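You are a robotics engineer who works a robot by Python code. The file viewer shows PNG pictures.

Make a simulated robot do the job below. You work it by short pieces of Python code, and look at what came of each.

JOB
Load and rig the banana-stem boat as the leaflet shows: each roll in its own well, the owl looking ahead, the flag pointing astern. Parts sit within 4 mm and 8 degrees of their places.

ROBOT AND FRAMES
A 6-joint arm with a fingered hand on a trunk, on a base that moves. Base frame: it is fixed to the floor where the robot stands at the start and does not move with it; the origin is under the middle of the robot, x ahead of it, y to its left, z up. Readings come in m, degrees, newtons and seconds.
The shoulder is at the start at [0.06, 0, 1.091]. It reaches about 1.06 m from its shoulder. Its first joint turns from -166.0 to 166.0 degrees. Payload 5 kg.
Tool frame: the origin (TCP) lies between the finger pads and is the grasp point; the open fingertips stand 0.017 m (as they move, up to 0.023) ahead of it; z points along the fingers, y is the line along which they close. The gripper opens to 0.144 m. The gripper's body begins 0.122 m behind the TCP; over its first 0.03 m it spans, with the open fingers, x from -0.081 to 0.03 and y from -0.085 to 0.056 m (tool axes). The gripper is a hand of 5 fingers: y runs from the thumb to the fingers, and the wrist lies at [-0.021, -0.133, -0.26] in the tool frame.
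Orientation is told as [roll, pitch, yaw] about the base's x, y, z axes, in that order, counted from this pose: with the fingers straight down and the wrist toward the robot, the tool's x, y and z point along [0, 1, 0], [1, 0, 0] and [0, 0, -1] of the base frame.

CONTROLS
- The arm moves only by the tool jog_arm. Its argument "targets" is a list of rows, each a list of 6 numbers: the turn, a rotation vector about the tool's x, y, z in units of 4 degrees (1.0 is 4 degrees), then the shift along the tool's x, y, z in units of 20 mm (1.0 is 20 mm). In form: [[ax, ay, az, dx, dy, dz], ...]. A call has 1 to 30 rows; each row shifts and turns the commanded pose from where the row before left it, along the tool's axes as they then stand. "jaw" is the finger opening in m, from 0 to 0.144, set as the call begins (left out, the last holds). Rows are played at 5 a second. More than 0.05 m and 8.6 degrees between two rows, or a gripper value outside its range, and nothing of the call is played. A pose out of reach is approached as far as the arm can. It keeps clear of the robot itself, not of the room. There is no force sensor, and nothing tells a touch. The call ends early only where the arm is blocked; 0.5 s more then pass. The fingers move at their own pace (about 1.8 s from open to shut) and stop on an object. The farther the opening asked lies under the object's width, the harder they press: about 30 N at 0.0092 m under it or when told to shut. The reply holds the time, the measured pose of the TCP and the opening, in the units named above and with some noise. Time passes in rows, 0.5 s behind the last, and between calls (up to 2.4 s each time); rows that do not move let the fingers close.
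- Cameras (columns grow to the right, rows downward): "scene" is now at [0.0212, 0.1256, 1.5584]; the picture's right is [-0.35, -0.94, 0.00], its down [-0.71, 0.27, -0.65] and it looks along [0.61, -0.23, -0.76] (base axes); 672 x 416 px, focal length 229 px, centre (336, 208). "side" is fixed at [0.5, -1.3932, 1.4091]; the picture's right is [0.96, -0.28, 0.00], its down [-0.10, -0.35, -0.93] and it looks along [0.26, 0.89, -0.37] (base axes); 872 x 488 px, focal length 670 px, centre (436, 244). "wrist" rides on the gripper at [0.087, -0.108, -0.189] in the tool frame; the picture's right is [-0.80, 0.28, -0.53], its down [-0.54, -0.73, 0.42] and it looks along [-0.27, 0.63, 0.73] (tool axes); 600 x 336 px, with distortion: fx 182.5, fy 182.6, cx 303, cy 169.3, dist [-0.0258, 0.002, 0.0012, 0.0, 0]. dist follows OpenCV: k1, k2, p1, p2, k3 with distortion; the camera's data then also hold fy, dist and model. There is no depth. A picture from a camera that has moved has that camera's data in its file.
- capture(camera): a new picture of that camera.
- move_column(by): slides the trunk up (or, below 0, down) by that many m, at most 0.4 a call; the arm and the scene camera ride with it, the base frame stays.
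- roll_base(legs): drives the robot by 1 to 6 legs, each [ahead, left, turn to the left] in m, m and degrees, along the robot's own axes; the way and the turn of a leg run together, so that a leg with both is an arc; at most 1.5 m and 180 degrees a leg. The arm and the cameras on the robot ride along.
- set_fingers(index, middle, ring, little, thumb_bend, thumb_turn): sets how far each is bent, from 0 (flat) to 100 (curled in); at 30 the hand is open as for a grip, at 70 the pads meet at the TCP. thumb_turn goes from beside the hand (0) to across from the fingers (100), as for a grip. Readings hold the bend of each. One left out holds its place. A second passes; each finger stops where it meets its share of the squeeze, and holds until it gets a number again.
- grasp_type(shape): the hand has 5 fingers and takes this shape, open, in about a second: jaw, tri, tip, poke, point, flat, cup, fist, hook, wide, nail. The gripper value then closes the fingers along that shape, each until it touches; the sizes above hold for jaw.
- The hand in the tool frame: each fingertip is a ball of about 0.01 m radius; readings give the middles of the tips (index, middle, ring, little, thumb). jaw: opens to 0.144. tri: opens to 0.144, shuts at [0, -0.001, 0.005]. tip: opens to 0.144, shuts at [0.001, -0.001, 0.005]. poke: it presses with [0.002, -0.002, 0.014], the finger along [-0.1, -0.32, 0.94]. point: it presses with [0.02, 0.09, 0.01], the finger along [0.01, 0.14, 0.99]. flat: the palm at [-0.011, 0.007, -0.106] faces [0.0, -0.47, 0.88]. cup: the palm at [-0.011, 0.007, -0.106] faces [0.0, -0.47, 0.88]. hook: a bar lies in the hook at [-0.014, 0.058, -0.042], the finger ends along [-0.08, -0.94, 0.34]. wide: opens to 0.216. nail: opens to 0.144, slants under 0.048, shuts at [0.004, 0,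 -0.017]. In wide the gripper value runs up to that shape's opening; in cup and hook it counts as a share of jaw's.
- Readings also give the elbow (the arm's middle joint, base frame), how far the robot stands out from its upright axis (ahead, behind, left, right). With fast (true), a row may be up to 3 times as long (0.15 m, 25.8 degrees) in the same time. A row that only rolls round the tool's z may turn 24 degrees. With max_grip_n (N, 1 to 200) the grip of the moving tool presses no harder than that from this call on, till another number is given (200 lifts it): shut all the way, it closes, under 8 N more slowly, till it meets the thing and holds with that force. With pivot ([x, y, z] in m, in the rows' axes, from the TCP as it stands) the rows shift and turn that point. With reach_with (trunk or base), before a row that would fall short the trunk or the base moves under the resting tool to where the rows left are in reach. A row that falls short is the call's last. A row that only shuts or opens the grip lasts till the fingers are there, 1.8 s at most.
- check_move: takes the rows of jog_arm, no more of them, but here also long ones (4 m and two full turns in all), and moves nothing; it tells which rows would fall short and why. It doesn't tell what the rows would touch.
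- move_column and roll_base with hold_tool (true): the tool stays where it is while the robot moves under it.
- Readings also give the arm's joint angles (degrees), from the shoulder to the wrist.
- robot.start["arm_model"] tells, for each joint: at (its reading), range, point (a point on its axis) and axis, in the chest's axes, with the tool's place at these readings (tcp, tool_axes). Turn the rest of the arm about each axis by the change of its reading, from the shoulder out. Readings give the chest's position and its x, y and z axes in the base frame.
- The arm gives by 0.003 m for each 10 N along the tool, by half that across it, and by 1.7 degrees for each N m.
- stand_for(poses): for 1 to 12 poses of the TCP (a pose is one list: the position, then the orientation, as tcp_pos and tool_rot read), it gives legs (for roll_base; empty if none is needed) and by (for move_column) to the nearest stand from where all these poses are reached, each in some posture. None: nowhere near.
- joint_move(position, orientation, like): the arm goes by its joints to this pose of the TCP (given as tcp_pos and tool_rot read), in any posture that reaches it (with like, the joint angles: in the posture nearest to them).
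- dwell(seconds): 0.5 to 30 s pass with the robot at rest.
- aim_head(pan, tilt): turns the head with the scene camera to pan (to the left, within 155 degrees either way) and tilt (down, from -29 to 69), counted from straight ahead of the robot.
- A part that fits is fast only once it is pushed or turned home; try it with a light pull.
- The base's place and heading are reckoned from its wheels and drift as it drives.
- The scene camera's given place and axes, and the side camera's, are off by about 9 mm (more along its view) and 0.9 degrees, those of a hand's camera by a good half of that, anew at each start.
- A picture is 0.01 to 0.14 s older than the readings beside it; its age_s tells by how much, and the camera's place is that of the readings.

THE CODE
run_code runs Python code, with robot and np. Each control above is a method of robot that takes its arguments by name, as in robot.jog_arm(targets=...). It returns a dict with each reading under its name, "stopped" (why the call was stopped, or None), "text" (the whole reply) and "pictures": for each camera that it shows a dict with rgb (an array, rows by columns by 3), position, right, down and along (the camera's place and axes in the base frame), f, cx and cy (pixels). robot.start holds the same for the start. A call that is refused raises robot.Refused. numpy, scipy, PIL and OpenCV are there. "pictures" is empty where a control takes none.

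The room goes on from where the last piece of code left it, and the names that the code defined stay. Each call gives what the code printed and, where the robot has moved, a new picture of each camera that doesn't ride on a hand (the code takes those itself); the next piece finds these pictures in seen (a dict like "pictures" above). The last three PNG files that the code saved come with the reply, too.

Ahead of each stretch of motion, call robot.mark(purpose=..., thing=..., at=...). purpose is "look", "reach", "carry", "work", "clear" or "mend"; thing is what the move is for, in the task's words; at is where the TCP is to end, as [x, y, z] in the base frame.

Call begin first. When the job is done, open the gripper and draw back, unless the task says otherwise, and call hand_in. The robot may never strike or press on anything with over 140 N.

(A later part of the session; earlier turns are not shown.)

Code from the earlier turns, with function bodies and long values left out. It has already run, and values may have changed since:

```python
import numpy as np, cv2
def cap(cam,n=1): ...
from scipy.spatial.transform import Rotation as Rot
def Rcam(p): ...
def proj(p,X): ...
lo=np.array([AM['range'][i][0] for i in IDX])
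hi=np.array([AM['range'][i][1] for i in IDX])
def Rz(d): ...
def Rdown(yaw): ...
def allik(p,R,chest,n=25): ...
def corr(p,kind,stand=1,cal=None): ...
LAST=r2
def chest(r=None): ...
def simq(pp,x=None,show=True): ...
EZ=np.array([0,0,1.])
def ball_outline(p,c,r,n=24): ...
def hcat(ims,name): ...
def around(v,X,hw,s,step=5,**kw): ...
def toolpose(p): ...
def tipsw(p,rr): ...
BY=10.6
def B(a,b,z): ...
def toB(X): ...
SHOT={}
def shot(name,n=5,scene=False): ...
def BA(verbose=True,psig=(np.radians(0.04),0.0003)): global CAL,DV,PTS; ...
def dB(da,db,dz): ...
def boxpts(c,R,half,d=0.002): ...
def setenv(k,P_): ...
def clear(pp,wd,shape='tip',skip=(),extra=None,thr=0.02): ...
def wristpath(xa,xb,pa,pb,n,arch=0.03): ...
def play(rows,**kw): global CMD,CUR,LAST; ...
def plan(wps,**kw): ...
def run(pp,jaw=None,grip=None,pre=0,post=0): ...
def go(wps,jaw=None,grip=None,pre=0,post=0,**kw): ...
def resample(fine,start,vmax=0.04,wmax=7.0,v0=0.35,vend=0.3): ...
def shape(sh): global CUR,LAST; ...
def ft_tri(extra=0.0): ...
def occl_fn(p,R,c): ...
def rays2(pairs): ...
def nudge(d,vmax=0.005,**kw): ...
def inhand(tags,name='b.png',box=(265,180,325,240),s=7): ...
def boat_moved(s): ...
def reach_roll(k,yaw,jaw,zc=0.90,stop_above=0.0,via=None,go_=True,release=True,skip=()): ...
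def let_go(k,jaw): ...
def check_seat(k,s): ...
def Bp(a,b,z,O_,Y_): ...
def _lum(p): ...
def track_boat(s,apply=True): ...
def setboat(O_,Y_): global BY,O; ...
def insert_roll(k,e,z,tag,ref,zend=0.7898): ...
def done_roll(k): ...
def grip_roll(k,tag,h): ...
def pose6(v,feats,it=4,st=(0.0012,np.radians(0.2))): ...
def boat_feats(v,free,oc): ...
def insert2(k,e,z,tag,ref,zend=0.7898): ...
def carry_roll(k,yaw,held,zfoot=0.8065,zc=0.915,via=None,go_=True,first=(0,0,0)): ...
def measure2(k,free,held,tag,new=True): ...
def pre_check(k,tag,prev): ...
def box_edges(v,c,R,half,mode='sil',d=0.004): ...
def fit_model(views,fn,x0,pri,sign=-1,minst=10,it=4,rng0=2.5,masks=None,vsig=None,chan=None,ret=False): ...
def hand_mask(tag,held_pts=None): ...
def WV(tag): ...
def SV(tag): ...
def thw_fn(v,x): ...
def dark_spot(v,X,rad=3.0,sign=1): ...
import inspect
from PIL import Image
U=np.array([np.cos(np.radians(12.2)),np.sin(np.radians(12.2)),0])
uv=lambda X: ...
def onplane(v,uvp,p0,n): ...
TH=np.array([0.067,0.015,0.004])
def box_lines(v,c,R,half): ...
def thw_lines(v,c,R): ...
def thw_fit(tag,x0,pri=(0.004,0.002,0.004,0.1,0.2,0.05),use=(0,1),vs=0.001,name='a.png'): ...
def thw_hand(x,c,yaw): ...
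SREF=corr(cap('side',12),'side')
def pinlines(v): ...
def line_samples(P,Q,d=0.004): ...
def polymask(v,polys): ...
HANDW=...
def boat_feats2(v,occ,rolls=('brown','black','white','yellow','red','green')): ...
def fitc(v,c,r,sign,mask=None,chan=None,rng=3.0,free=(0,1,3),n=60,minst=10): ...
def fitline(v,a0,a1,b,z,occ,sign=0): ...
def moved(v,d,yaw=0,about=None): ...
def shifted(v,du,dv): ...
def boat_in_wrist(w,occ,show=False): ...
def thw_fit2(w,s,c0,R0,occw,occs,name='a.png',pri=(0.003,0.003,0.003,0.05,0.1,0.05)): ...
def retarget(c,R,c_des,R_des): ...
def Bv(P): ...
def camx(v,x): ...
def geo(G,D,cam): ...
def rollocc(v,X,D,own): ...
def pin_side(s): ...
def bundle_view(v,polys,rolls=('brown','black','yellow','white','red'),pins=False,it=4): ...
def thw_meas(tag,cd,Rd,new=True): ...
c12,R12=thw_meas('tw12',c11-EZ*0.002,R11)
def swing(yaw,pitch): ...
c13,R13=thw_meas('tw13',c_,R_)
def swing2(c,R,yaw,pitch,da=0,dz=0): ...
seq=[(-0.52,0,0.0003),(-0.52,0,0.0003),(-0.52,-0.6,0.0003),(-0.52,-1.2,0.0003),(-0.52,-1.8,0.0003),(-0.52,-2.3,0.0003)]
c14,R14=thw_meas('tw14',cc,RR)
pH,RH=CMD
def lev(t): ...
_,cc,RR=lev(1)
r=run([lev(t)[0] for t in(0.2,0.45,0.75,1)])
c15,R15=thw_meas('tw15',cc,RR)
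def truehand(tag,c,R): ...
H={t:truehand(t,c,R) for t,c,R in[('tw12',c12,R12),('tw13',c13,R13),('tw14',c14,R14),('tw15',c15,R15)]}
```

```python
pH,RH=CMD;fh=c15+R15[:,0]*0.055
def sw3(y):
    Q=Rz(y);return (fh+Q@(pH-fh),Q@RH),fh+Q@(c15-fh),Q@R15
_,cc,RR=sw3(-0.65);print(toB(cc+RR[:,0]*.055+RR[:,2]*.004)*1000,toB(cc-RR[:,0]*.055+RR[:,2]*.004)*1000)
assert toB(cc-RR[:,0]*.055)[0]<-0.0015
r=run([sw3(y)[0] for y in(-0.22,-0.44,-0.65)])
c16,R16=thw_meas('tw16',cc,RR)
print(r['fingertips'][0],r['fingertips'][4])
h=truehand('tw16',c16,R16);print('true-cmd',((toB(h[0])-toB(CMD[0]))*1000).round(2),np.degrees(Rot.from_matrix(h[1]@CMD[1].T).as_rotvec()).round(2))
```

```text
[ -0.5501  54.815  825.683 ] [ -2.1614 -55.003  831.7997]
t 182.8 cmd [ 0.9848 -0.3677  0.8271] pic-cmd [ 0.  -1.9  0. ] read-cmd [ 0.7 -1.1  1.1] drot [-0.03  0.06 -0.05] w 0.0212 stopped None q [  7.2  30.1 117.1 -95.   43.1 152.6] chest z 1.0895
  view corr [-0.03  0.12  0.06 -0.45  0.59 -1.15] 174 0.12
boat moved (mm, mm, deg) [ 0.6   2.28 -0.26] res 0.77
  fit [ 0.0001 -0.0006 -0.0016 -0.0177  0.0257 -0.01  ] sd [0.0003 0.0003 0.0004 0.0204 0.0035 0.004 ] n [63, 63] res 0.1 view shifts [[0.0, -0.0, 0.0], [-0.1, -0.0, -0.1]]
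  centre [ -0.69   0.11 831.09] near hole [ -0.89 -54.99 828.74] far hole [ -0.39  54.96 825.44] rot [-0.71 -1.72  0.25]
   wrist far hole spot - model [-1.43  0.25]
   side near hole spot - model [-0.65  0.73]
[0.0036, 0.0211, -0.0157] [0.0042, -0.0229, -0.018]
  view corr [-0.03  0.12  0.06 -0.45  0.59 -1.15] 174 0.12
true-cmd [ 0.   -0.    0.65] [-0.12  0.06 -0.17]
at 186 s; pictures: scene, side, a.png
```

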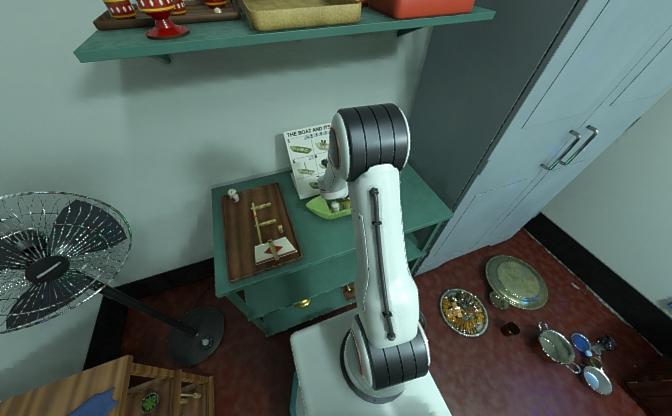

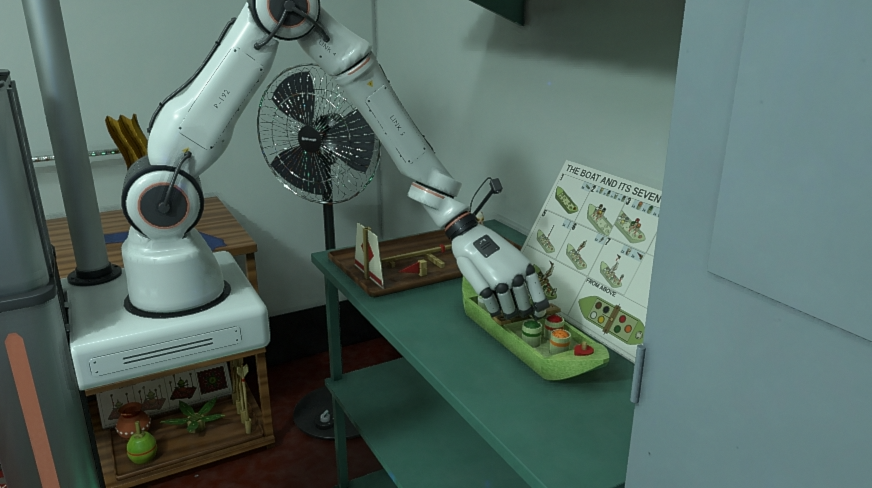

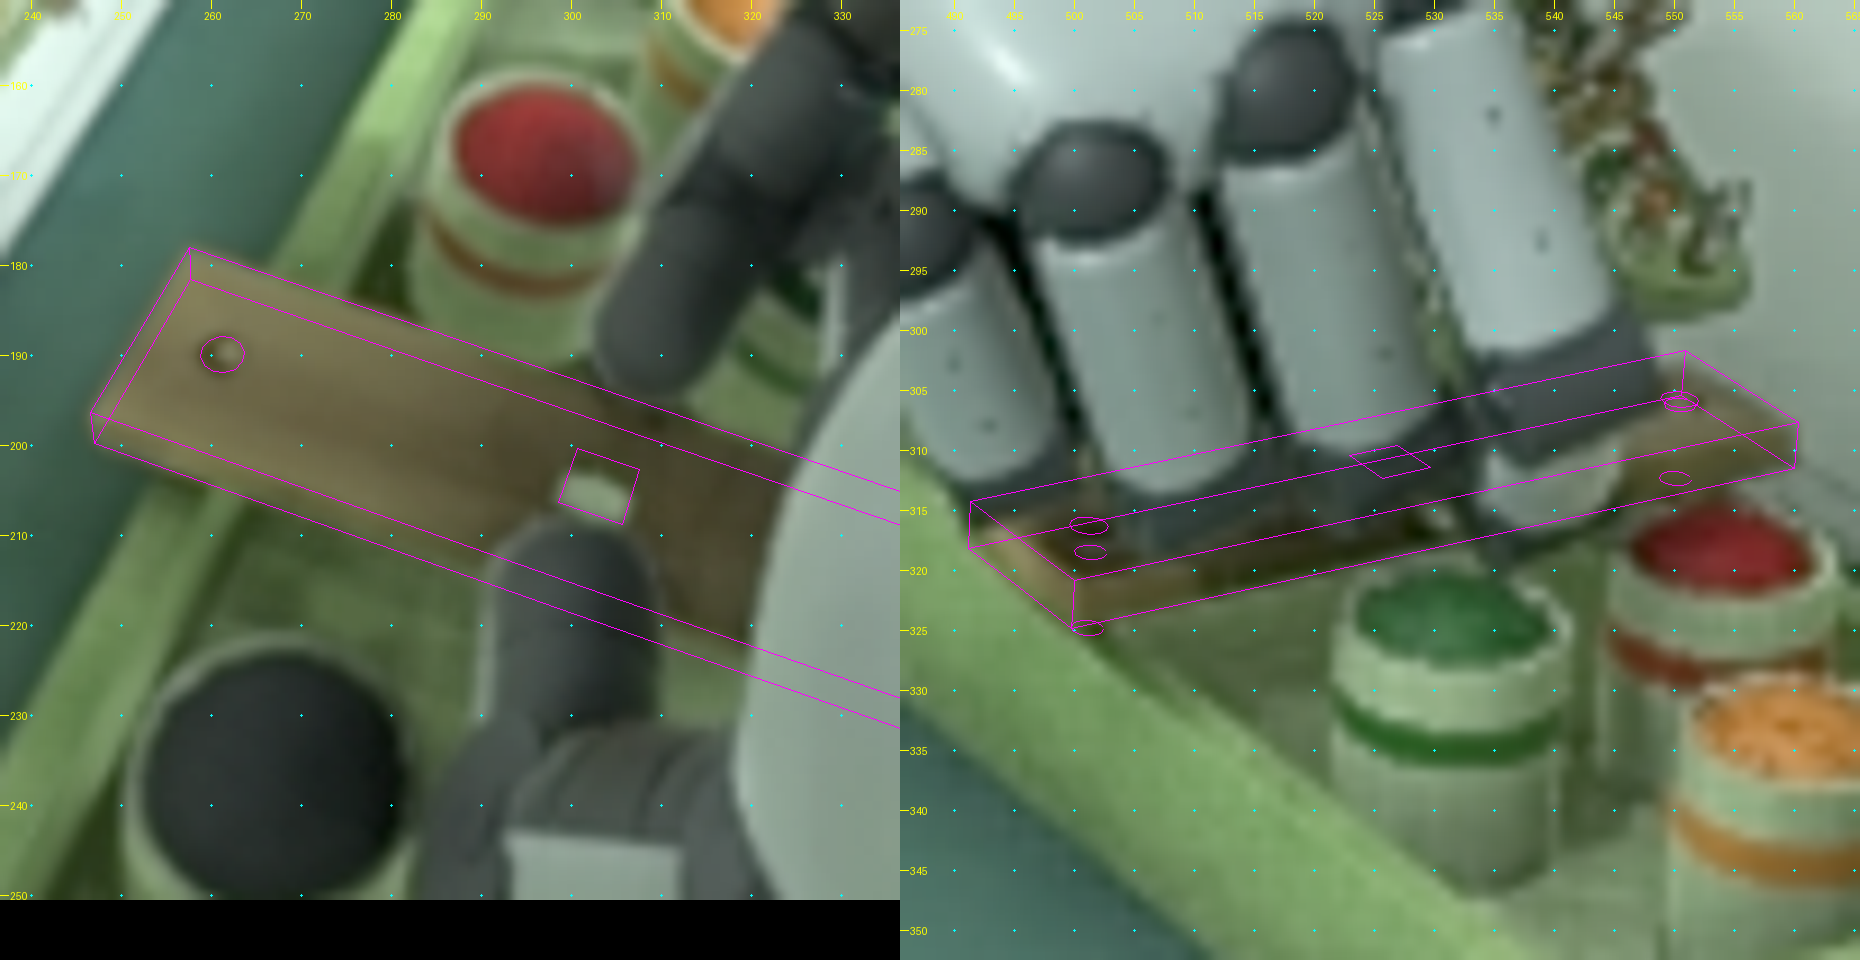

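```python
p,R=CMD
robot.mark(purpose='clear',thing='thwart',at=[float(x) for x in p+EZ*0.012])
r=run([(p+EZ*0.0008,R),(p+EZ*0.001,R),(p+EZ*0.001,R)],jaw=0.036)
c17,R17=thw_meas('tw17',B(-0.0006,0,0.8245),Rdown(BY-90))
print(r['fingertips'][0],r['fingertips'][4])
```

```text
t 187.9 cmd [ 0.9848 -0.3677  0.8281] pic-cmd [ 0.3 -0.6 -0.2] read-cmd [ 0.  -0.6 -0.8] drot [-0.2  -0.04 -0.17] w 0.0358 stopped None q [  7.   30.2 117.2 -95.4  43.5 152.9] chest z 1.0896
  view corr [-0.02  0.09  0.02 -0.23  0.43 -0.64] 175 0.12
boat moved (mm, mm, deg) [ 0.59  2.23 -0.26] res 0.83
  fit [-0.0001 -0.0004 -0.0006  0.0154 -0.0053  0.0035] sd [0.0003 0.0003 0.0004 0.0147 0.0038 0.0045] n [68, 71] res 0.11 view shifts [[-0.0, -0.0, -0.0], [0.1, 0.0, 0.0]]
  centre [ -0.18  -0.21 823.85] near hole [ -0.43 -55.23 820.15] far hole [ -0.05  54.77 819.56] rot [ 0.88 -0.31  0.2 ]
   wrist far hole spot - model [-0.22  0.66]
   side near hole spot - model [ 0.73 -0.51]
[0.0033, 0.0288, -0.0149] [0.003, -0.0298, -0.0181]
at 188 s; pictures: scene, side, a.png
```

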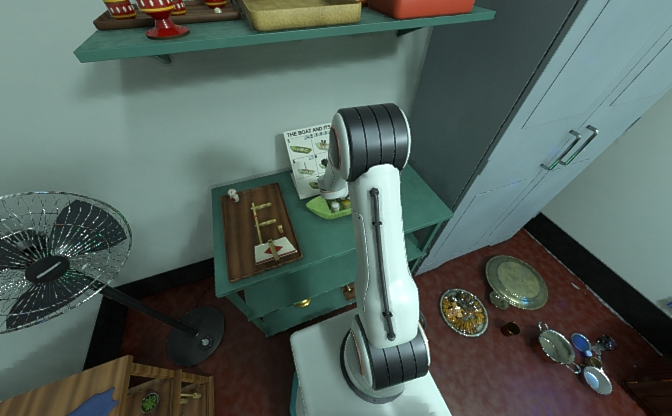

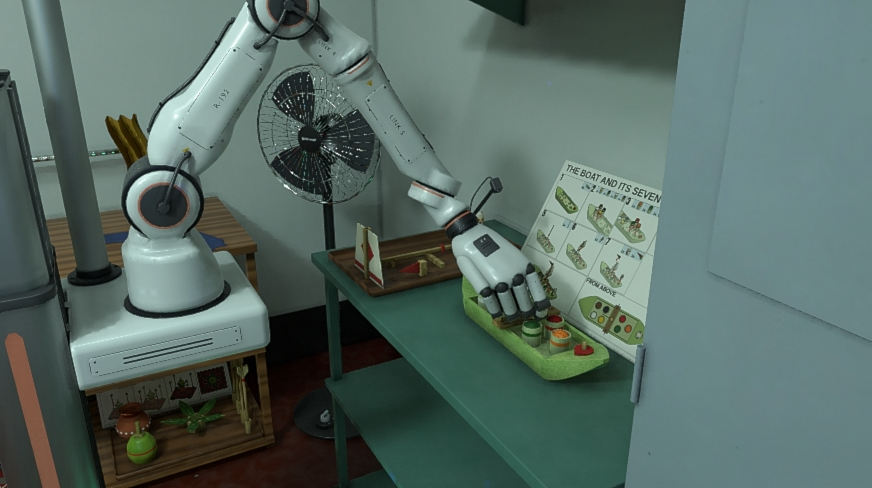

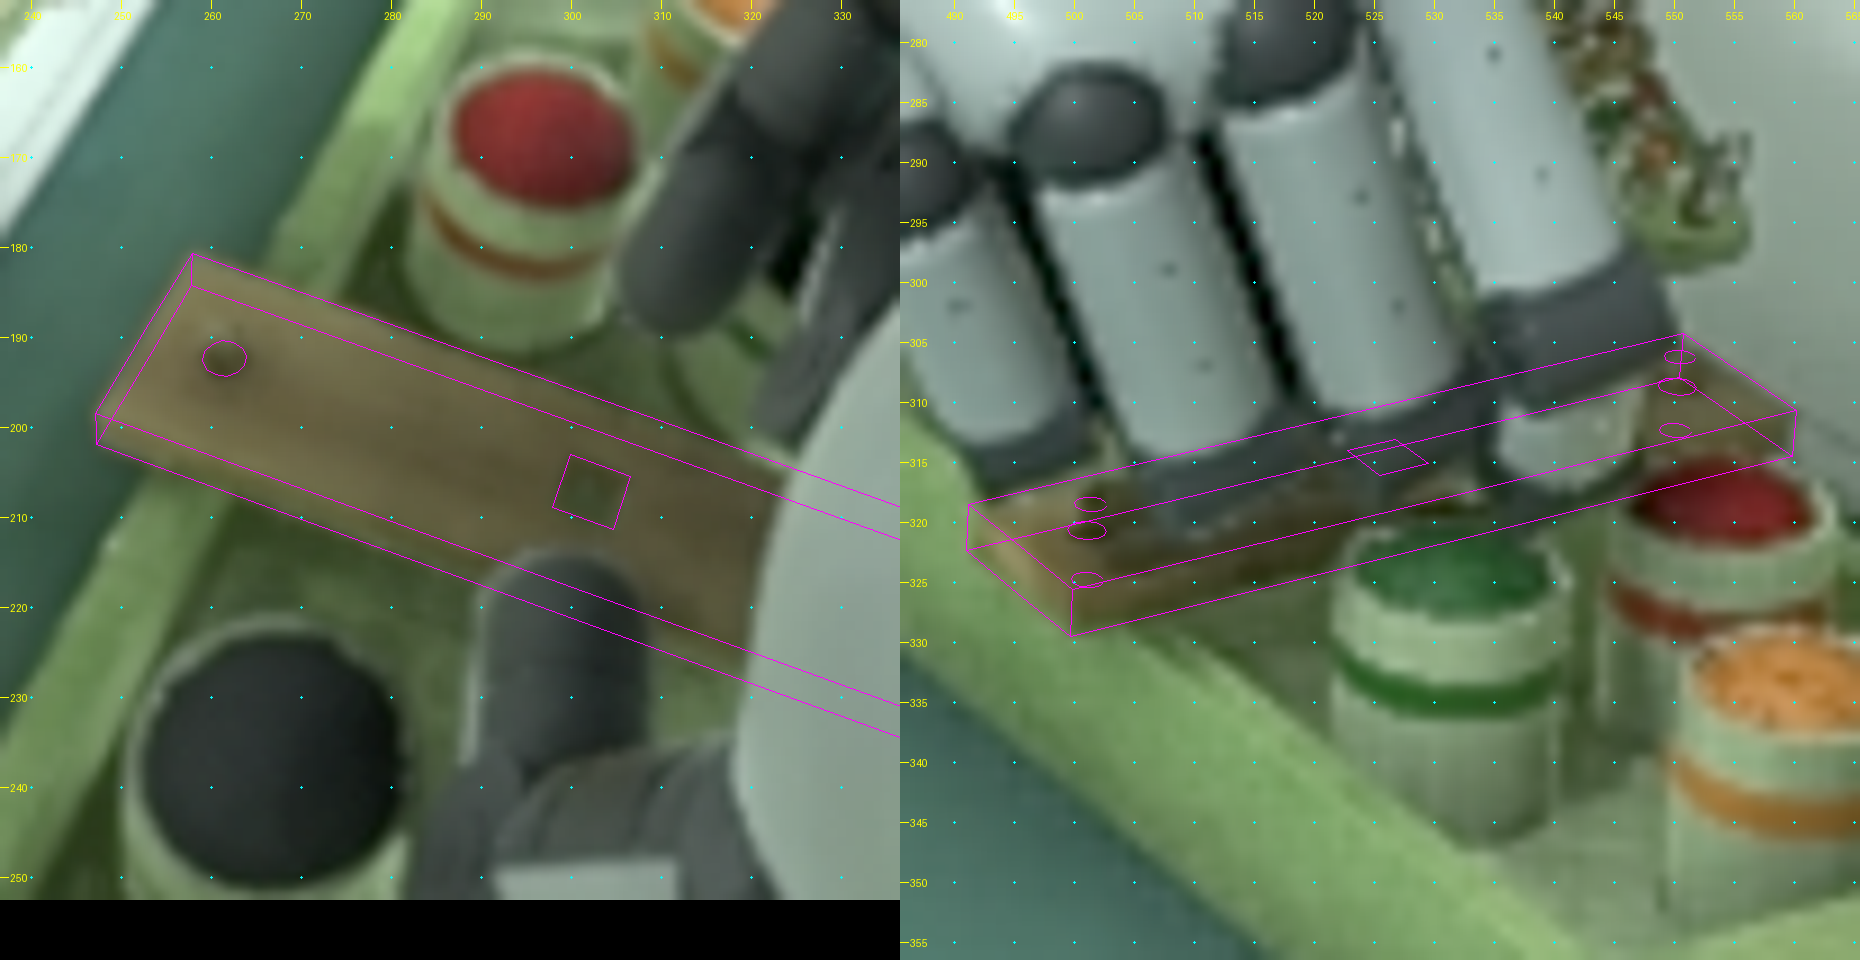

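```python
w0=WV('tw0');w1_=WV('tw1')
Image.fromarray(w0['rgb']).resize((1500,840),Image.LANCZOS).save('w.png')
foot=np.array([1.0304,0.0849,0.804]);top=np.array([0.78,0.03,0.804])
def mast_R(yaw): return Rz(yaw)
def mast_fn(v,x):
    R=Rz(x[3]);f=np.array([x[0],x[1],x[2]]);c=f-R[:,0]*x[4]/2
    return box_edges(v,c,R,(x[4]/2,x[5]/2,x[5]/2),'sil',0.003)
hcat([around(w1_,foot-U*0.04,65,7,gamma=0.7,step=10),around(SREF,foot-U*0.13,65,7,gamma=0.7,step=10)],'a.png')
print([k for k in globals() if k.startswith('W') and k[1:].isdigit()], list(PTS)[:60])
```

```text
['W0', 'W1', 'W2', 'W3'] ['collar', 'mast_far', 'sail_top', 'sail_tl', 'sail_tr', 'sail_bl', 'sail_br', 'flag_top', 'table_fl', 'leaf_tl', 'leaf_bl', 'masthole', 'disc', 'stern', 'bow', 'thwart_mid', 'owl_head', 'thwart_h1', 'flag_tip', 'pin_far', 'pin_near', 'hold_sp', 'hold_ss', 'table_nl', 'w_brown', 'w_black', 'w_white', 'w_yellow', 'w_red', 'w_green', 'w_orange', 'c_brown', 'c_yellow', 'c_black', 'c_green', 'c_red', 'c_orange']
at 188 s; pictures: w.png, a.png
```

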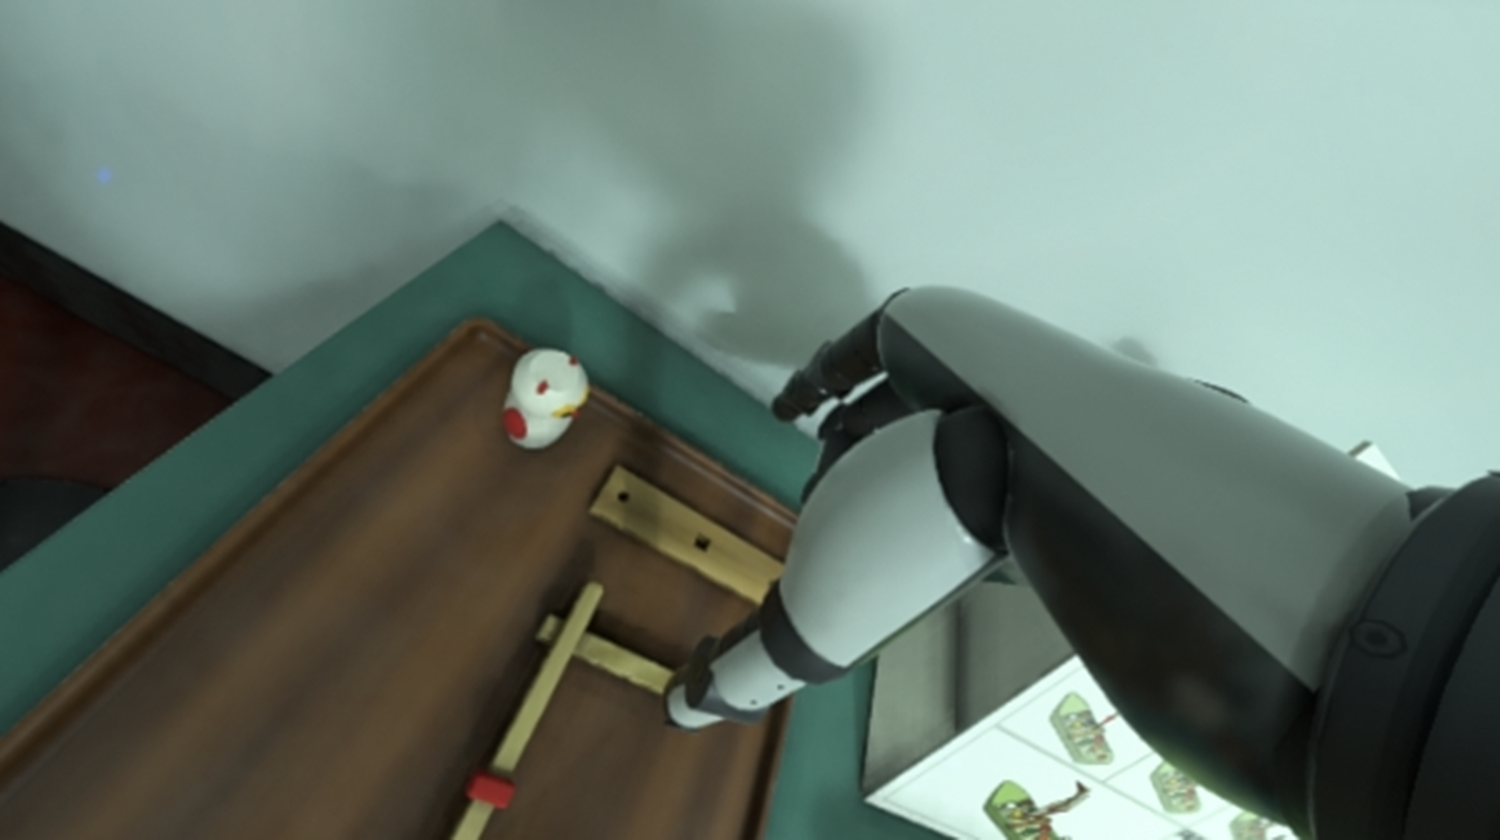

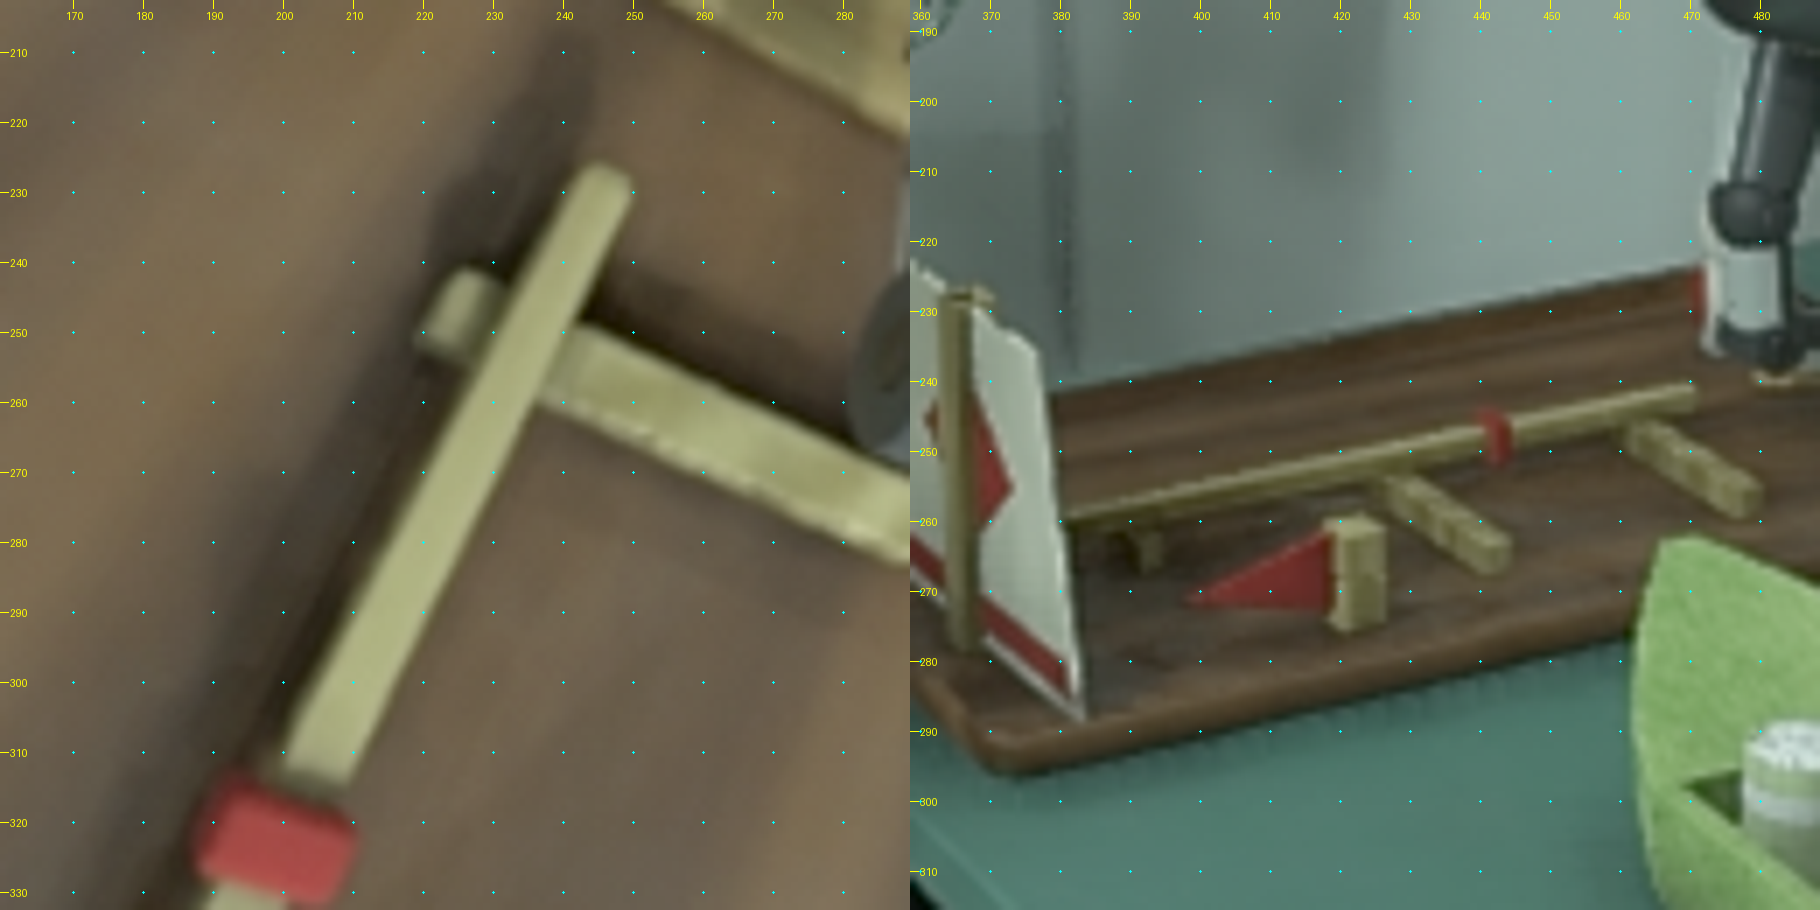

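```python
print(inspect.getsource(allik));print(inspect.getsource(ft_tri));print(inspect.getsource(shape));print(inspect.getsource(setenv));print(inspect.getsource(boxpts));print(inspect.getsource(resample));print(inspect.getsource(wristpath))
Ah=dB(1,0,0);Bh=dB(0,1,0)
Rup=np.column_stack([-EZ,Bh,Ah])
MD=np.array([np.cos(np.radians(13.1)),np.sin(np.radians(13.1)),0])
for L in(0.135,0.165):
    pk=foot-MD*L+EZ*0.005
    print('L',L,'pick',pk,uv(pk) if callable(uv) else '')
    for nm,p_,R_ in[('pick',pk,Rdown(13.1-90)),('hover',B(-0.005,0,0.835+L),Rup),('seat',B(-0.005,0,0.7864+L),Rup)]:
        print(nm,allik(p_,R_))
```

```text
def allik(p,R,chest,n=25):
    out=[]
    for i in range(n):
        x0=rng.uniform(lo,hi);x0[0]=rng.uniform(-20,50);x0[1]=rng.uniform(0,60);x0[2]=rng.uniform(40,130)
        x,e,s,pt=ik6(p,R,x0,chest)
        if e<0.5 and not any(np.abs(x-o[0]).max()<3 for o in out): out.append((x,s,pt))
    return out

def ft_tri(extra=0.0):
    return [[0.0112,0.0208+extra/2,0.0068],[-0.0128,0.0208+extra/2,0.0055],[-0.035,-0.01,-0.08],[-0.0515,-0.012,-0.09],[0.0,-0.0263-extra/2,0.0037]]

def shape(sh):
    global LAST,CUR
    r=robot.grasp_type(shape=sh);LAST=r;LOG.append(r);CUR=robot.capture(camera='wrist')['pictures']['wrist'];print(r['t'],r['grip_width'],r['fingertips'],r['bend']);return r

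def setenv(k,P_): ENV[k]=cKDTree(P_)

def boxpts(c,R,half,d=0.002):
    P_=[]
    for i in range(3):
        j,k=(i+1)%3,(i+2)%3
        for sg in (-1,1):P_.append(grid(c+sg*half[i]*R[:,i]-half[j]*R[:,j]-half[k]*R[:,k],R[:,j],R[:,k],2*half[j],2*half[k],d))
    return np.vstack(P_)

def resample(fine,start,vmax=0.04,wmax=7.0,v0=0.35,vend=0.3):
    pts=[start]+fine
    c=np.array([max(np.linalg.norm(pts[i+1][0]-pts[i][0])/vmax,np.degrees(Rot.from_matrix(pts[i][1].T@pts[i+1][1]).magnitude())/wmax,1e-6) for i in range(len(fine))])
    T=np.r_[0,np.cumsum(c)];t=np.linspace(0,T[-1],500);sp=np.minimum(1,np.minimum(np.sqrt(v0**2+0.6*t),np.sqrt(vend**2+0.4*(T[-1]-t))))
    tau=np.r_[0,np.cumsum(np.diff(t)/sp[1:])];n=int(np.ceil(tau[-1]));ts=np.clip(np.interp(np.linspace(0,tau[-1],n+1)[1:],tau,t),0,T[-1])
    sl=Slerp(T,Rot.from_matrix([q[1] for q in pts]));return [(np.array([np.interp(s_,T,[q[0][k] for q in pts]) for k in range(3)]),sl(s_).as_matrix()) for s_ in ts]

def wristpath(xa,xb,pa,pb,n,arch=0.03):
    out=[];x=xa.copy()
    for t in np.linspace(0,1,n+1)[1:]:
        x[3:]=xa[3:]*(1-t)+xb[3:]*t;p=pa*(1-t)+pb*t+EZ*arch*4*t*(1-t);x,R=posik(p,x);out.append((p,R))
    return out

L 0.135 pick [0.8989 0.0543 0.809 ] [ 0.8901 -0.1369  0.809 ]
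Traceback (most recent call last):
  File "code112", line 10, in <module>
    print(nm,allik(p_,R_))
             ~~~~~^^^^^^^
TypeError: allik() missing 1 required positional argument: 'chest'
at 188 s; pictures: none, as the robot has not moved
```

```python
for L in(0.135,0.165):
    pk=foot-MD*L+EZ*0.005
    print('L',L,'pick',pk,uv(pk))
    for nm,p_,R_ in[('pick',pk,Rdown(13.1-90)),('hover',B(-0.005,0,0.835+L),Rup),('seat',B(-0.005,0,0.7864+L),Rup)]:
        print(nm,[(o[0].round(0).tolist(),round(o[1]*100,1)) for o in allik(p_,R_,chest())])
print(lo,hi)
print(allik(p_,R_,chest())[0][2])
```

```text
L 0.135 pick [0.8989 0.0543 0.809 ] [ 0.8901 -0.1369  0.809 ]
pick [([-33.0, 53.0, 73.0, -60.0, 93.0, 107.0], np.float64(8.4))]
hover [([-8.0, 38.0, 117.0, -144.0, 94.0, 39.0], np.float64(14.0)), ([-8.0, 38.0, 117.0, 93.0, -94.0, -84.0], np.float64(12.5))]
seat [([-8.0, 45.0, 115.0, -146.0, 97.0, 43.0], np.float64(14.0)), ([-8.0, 45.0, 115.0, 93.0, -97.0, -79.0], np.float64(12.6))]
L 0.165 pick [0.8697 0.0475 0.809 ] [ 0.8601 -0.1374  0.809 ]
pick [([-34.0, 49.0, 80.0, -58.0, 91.0, 110.0], np.float64(9.1))]
hover [([-8.0, 33.0, 118.0, -142.0, 92.0, 37.0], np.float64(13.9)), ([-8.0, 33.0, 118.0, 93.0, -92.0, -88.0], np.float64(12.5))]
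seat [([-8.0, 40.0, 117.0, -145.0, 95.0, 41.0], np.float64(14.0)), ([-8.0, 40.0, 117.0, 93.0, -95.0, -82.0], np.float64(12.5))]
[-164.  -84.    2. -164. -164. -172.] [164. 118. 147. 164. 164. 172.]
[[ 0.375  -0.2845  0.9182]
 [ 0.3749 -0.2846  1.0899]
 [ 0.6181 -0.1975  1.3347]
 [ 0.7005 -0.168   1.2293]
 [ 0.8036 -0.131   0.9728]
 [ 0.8552 -0.1783  0.9728]]
at 188 s; pictures: none, as the robot has not moved
```

```python
setenv('thwart',boxpts(B(0,0,0.8237),Rdown(BY-90),TH))
LM=0.165;MYAW=13.1
pk=foot-MD*LM+EZ*0.005;Rpk=Rdown(MYAW-90)
p,R=CMD
pp=plan([(p+EZ*0.06,R),(np.array([0.915,-0.14,0.935]),Rpk),(pk+EZ*0.055,Rpk)],vmax=0.04,wmax=6,blend=0.05)
print(len(pp),clear(pp[1:],LAST['fingertips'],'tip',thr=0.03))
simq(pp)
ftopen=[[0.009,0.082,0.005],[-0.016,0.082,0.006],[-0.035,-0.01,-0.08],[-0.0515,-0.012,-0.09],[0,-0.083,0.003]]
print('open',clear(pp[-1:],ftopen,'tri',thr=0.04))
print('grip',clear([(pk,Rpk)],ft_tri(0.0),'tri',thr=0.04))
print('seat',clear([(B(-0.005,0,0.7864+LM),Rup)],ft_tri(0.0),'tri',thr=0.05,skip=('mast',)))
```

```text
15 {}
rows 15 q end [-34.  44.  80. -60.  96. 105.] min [-34.  21.  80. -92.  44.  99.] max [  7.  44. 118. -60.  96. 149.] err 0.0 sv 7.5 step 9.3
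open {'flag': (28.5, 'tip1', 0)}
grip {'table': (12.7, 'tip0', 0), 'tray': (4.9, 'tip0', 0), 'mast': (7.3, 'tip0', 0), 'flag': (23.7, 'pip1', 0)}
seat {}
at 188 s; pictures: none, as the robot has not moved
```

```python
robot.mark(purpose='reach',thing='mast',at=[float(x) for x in pk])
r=run(pp)
r=shape('tri')
wm,sm=shot('m0',6,False)
Image.fromarray(wm['rgb']).resize((1500,840),Image.LANCZOS).save('w.png')
SB=corr(cap('side',10),'side')
around(SB,B(0,0,0.83),75,8,gamma=0.8,step=0).save('a.png')
track_boat(SB,apply=False)
```

```text
t 192.0 cmd [0.8697 0.0475 0.864 ] pic-cmd [-2.8 -0.5  0.5] read-cmd [-0.3  1.2  1.4] drot [-0.14 -0.06  0.05] w 0.0362 stopped None q [-34.4  43.5  80.1 -60.   96.  105.8] chest z 1.0902
192.9 0.1372 [[0.0107, 0.0802, 0.0047], [-0.0128, 0.0789, 0.0058], [-0.035, -0.0098, -0.0792], [-0.0503, -0.0119, -0.0884], [-0.0001, -0.0825, 0.0021]] [31.0, 32.0, 95.0, 96.0, 19.0, 97.0]
boat moved (mm, mm, deg) [ 0.62  2.44 -0.25] res 0.55
at 193 s; pictures: scene, side, w.png, a.png
```

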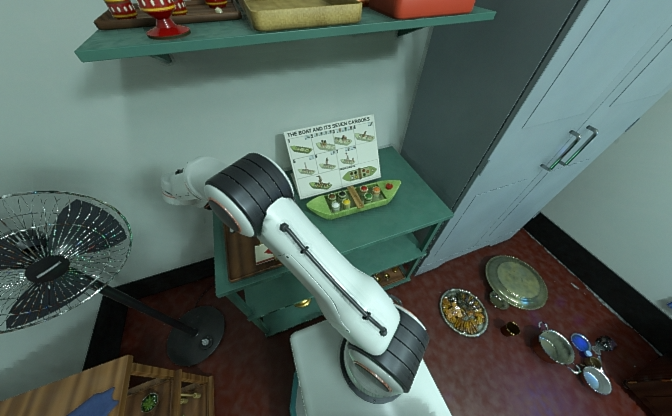

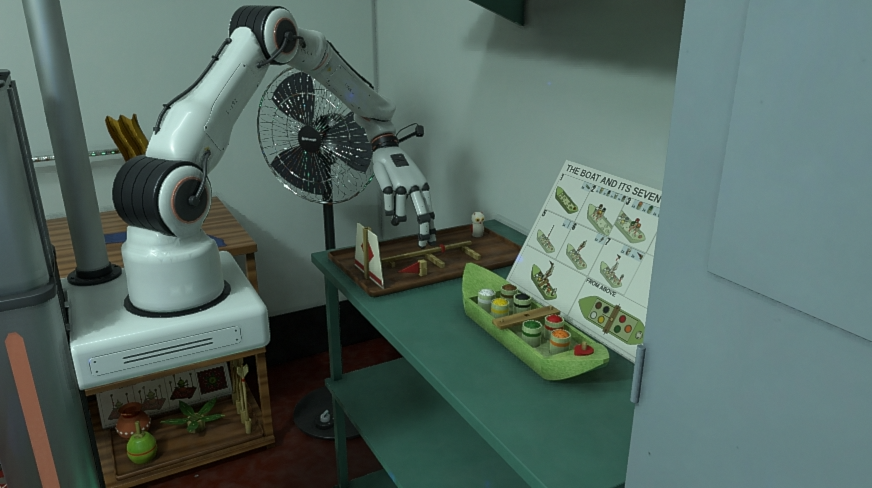

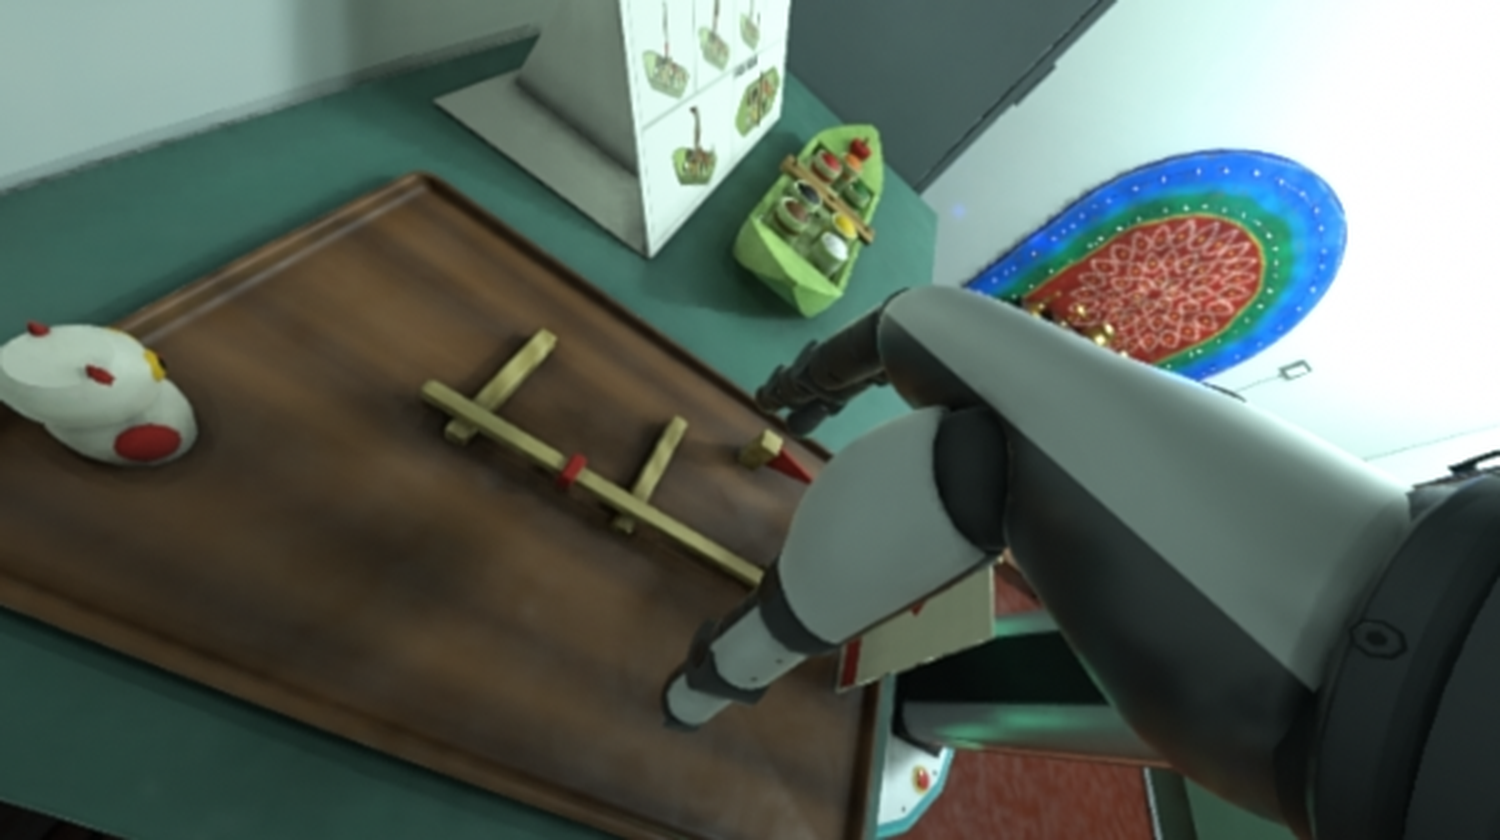

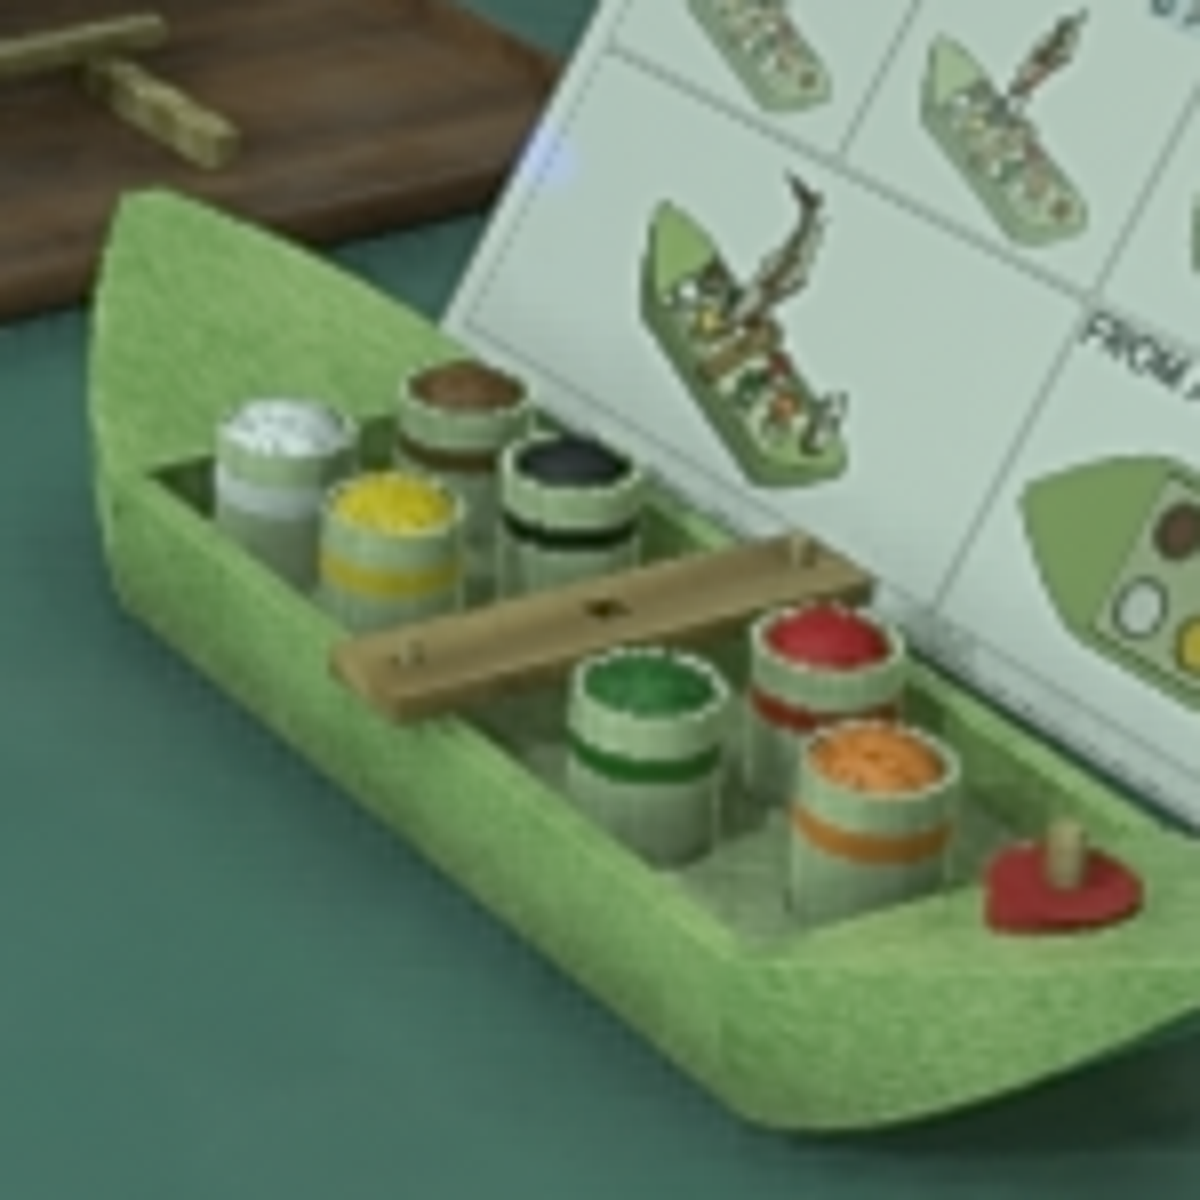

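```python
def mast_fn(v,x):
    R=Rz(x[3]);c=x[:3]-R[:,0]*0.09
    X,T=box_edges(v,c,R,(0.09,x[4]/2,x[4]/2),'sil',0.003)
    return X,T
def mmask(v,X):
    t=(foot-X)@MD
    return (t<0.158)&(np.abs(t-0.081)>0.009)&(np.abs(t-0.027)>0.012)&(np.abs(t-0.104)>0.012)
vs=[wm,WV('tw1'),WV('tw0'),WV('tw3'),SREF]
xm,sh=fit_model(vs,mast_fn,[*foot,13.1,0.008],[0.003,0.003,0.003,1,0.001],sign=-1,minst=12,masks=[mmask]*5,vsig=[0.0008,0.0008,0.0008,0.0008,0.0008])
Rm=Rz(xm[3])
L_=lambda v,s_:box_lines(v,xm[:3]-Rm[:,0]*0.128+s_,Rm,(0.128,xm[4]/2,xm[4]/2))+box_lines(v,xm[:3]-Rm[:,0]*0.081+s_,Rm,(0.004,0.008,0.008))
hcat([around(wm,foot-MD*0.07,80,6,gamma=0.7,step=0,lines=L_(wm,sh[0])),around(SREF,foot-MD*0.13,60,8,gamma=0.7,step=0,lines=L_(SREF,sh[4]))],'a.png')
pT,RT=toolpose(SHOT['m0']['w']);print('mast at grip, in tool (pic)',RT.T@(xm[:3]+sh[0]-Rm[:,0]*LM-pT),'vs cmd',CMD[1].T@(xm[:3]-Rm[:,0]*LM-CMD[0]))
```

```text
fit [ 1.0321  0.0848  0.8037 12.9322  0.0068] sd [0.0005 0.0004 0.0008 0.0941 0.0001] n [63, 36, 36, 36, 49] res 0.14 view shifts [[-0.6, -0.3, -0.3], [-0.1, -0.1, 0.1], [0.8, 0.2, 0.3], [0.2, 0.1, -0.2], [-0.2, 0.1, 0.0]]
mast at grip, in tool (pic) [0.0038 0.0003 0.0612] vs cmd [ 0.0017 -0.      0.0603]
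at 193 s; pictures: a.png
```

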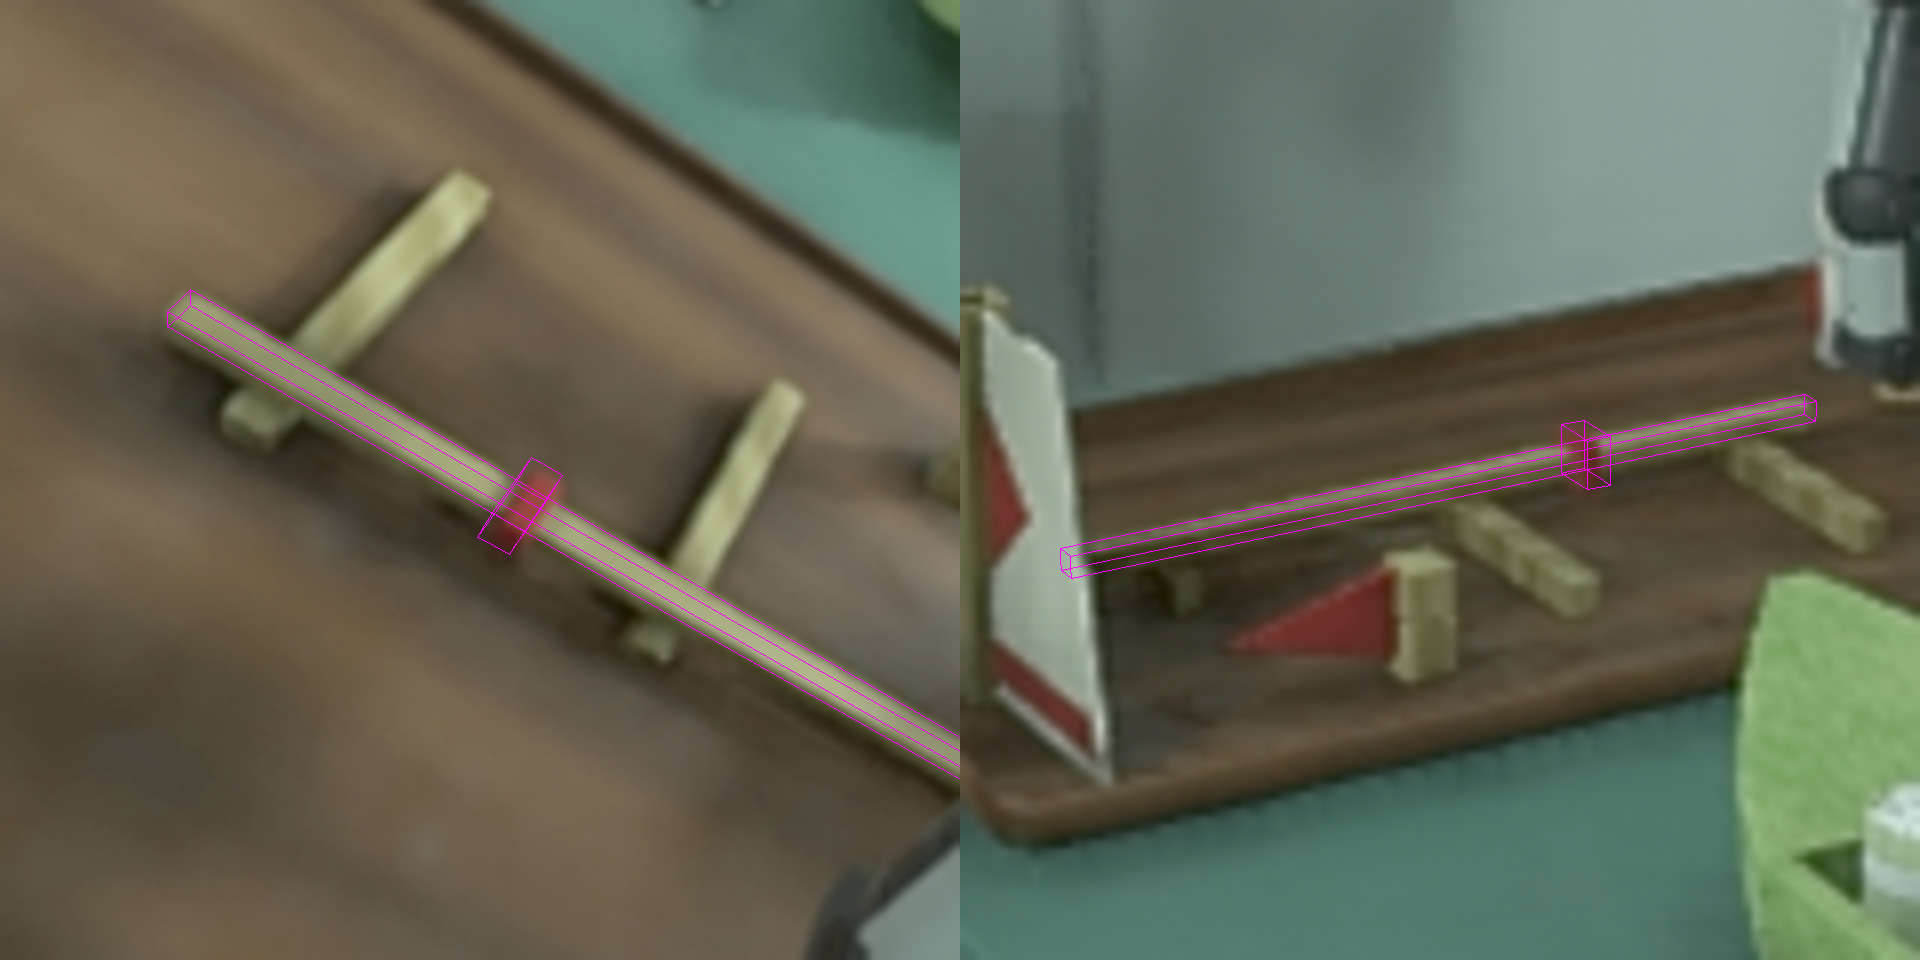

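```python
Rpk=Rdown(12.95-90)
pk=xm[:3]-Rm[:,0]*LM+EZ*0.0045
r=go([(pk,Rpk)],jaw=0.026,grip=8,vmax=0.009,v0=0.2,vend=0.3)
print(r['fingertips'])
w,s=shot('m1',5,False)
def tipdots(v,r,tag):
    T_=tipsw(SHOT[tag]['w'],r);return np.vstack([proj(v,ball_outline(v,t,0.0095)[0] if isinstance(ball_outline(v,t,0.0095),tuple) else ball_outline(v,t,0.0095)) for t in T_[[0,1,4]]])
hcat([around(w,pk,50,9,gamma=0.7,step=0,lines=L_(w,0),pts=tipdots(w,r,'m1')),around(s,pk,30,15,gamma=0.6,step=0,lines=L_(s,0),pts=tipdots(s,r,'m1'))],'a.png')
xm1,sh1=fit_model([w],mast_fn,xm,[0.003,0.003,0,0.3,0],sign=-1,minst=12,masks=[lambda v,X:mmask(v,X)&((foot-X)@MD<0.14)])
pT,RT=toolpose(SHOT['m1']['w']);print('mast at grip, in tool (pic)',RT.T@(xm1[:3]-Rz(xm1[3])[:,0]*LM-pT))
```

```text
t 195.3 cmd [0.8713 0.0479 0.8082] pic-cmd [-0.1 -1.8  0.4] read-cmd [-1.  -0.8 -0.4] drot [-0.18 -0.14  0.14] w 0.0287 stopped None q [-34.1  48.8  79.8 -58.4  90.4 110.6] chest z 1.0903
[[0.0116, 0.0234, 0.0044], [-0.0116, 0.0228, 0.0055], [-0.035, -0.0098, -0.0792], [-0.0503, -0.0119, -0.0884], [0.0003, -0.0274, 0.0041]]
Traceback (most recent call last):
  File "code117", line 9, in <module>
    hcat([around(w,pk,50,9,gamma=0.7,step=0,lines=L_(w,0),pts=tipdots(w,r,'m1')),around(s,pk,30,15,gamma=0.6,step=0,lines=L_(s,0),pts=tipdots(s,r,'m1'))],'a.png')
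                                                              ~~~~~~~^^^^^^^^^^
  File "code117", line 8, in tipdots
    T_=tipsw(SHOT[tag]['w'],r);return np.vstack([proj(v,ball_outline(v,t,0.0095)[0] if isinstance(ball_outline(v,t,0.0095),tuple) else ball_outline(v,t,0.0095)) for t in T_[[0,1,4]]])
                                                 ~~~~^^^^^^^^^^^^^^^^^^^^^^^^^^^^^^^^^^^^^^^^^^^^^^^^^^^^^^^^^^^^^^^^^^^^^^^^^^^^^^^^^^^^^^^^^^^^^^^^^^^^^^^^^^^
  File "code3", line 26, in proj
    X=np.atleast_2d(X); c=(X-p['position'])@Rcam(p); x=c[:,0]/c[:,2]; y=c[:,1]/c[:,2]
                           ~^~~~~~~~~~~~~~
ValueError: operands could not be broadcast together with shapes (24,2) (3,)
at 195 s; pictures: scene, side
```

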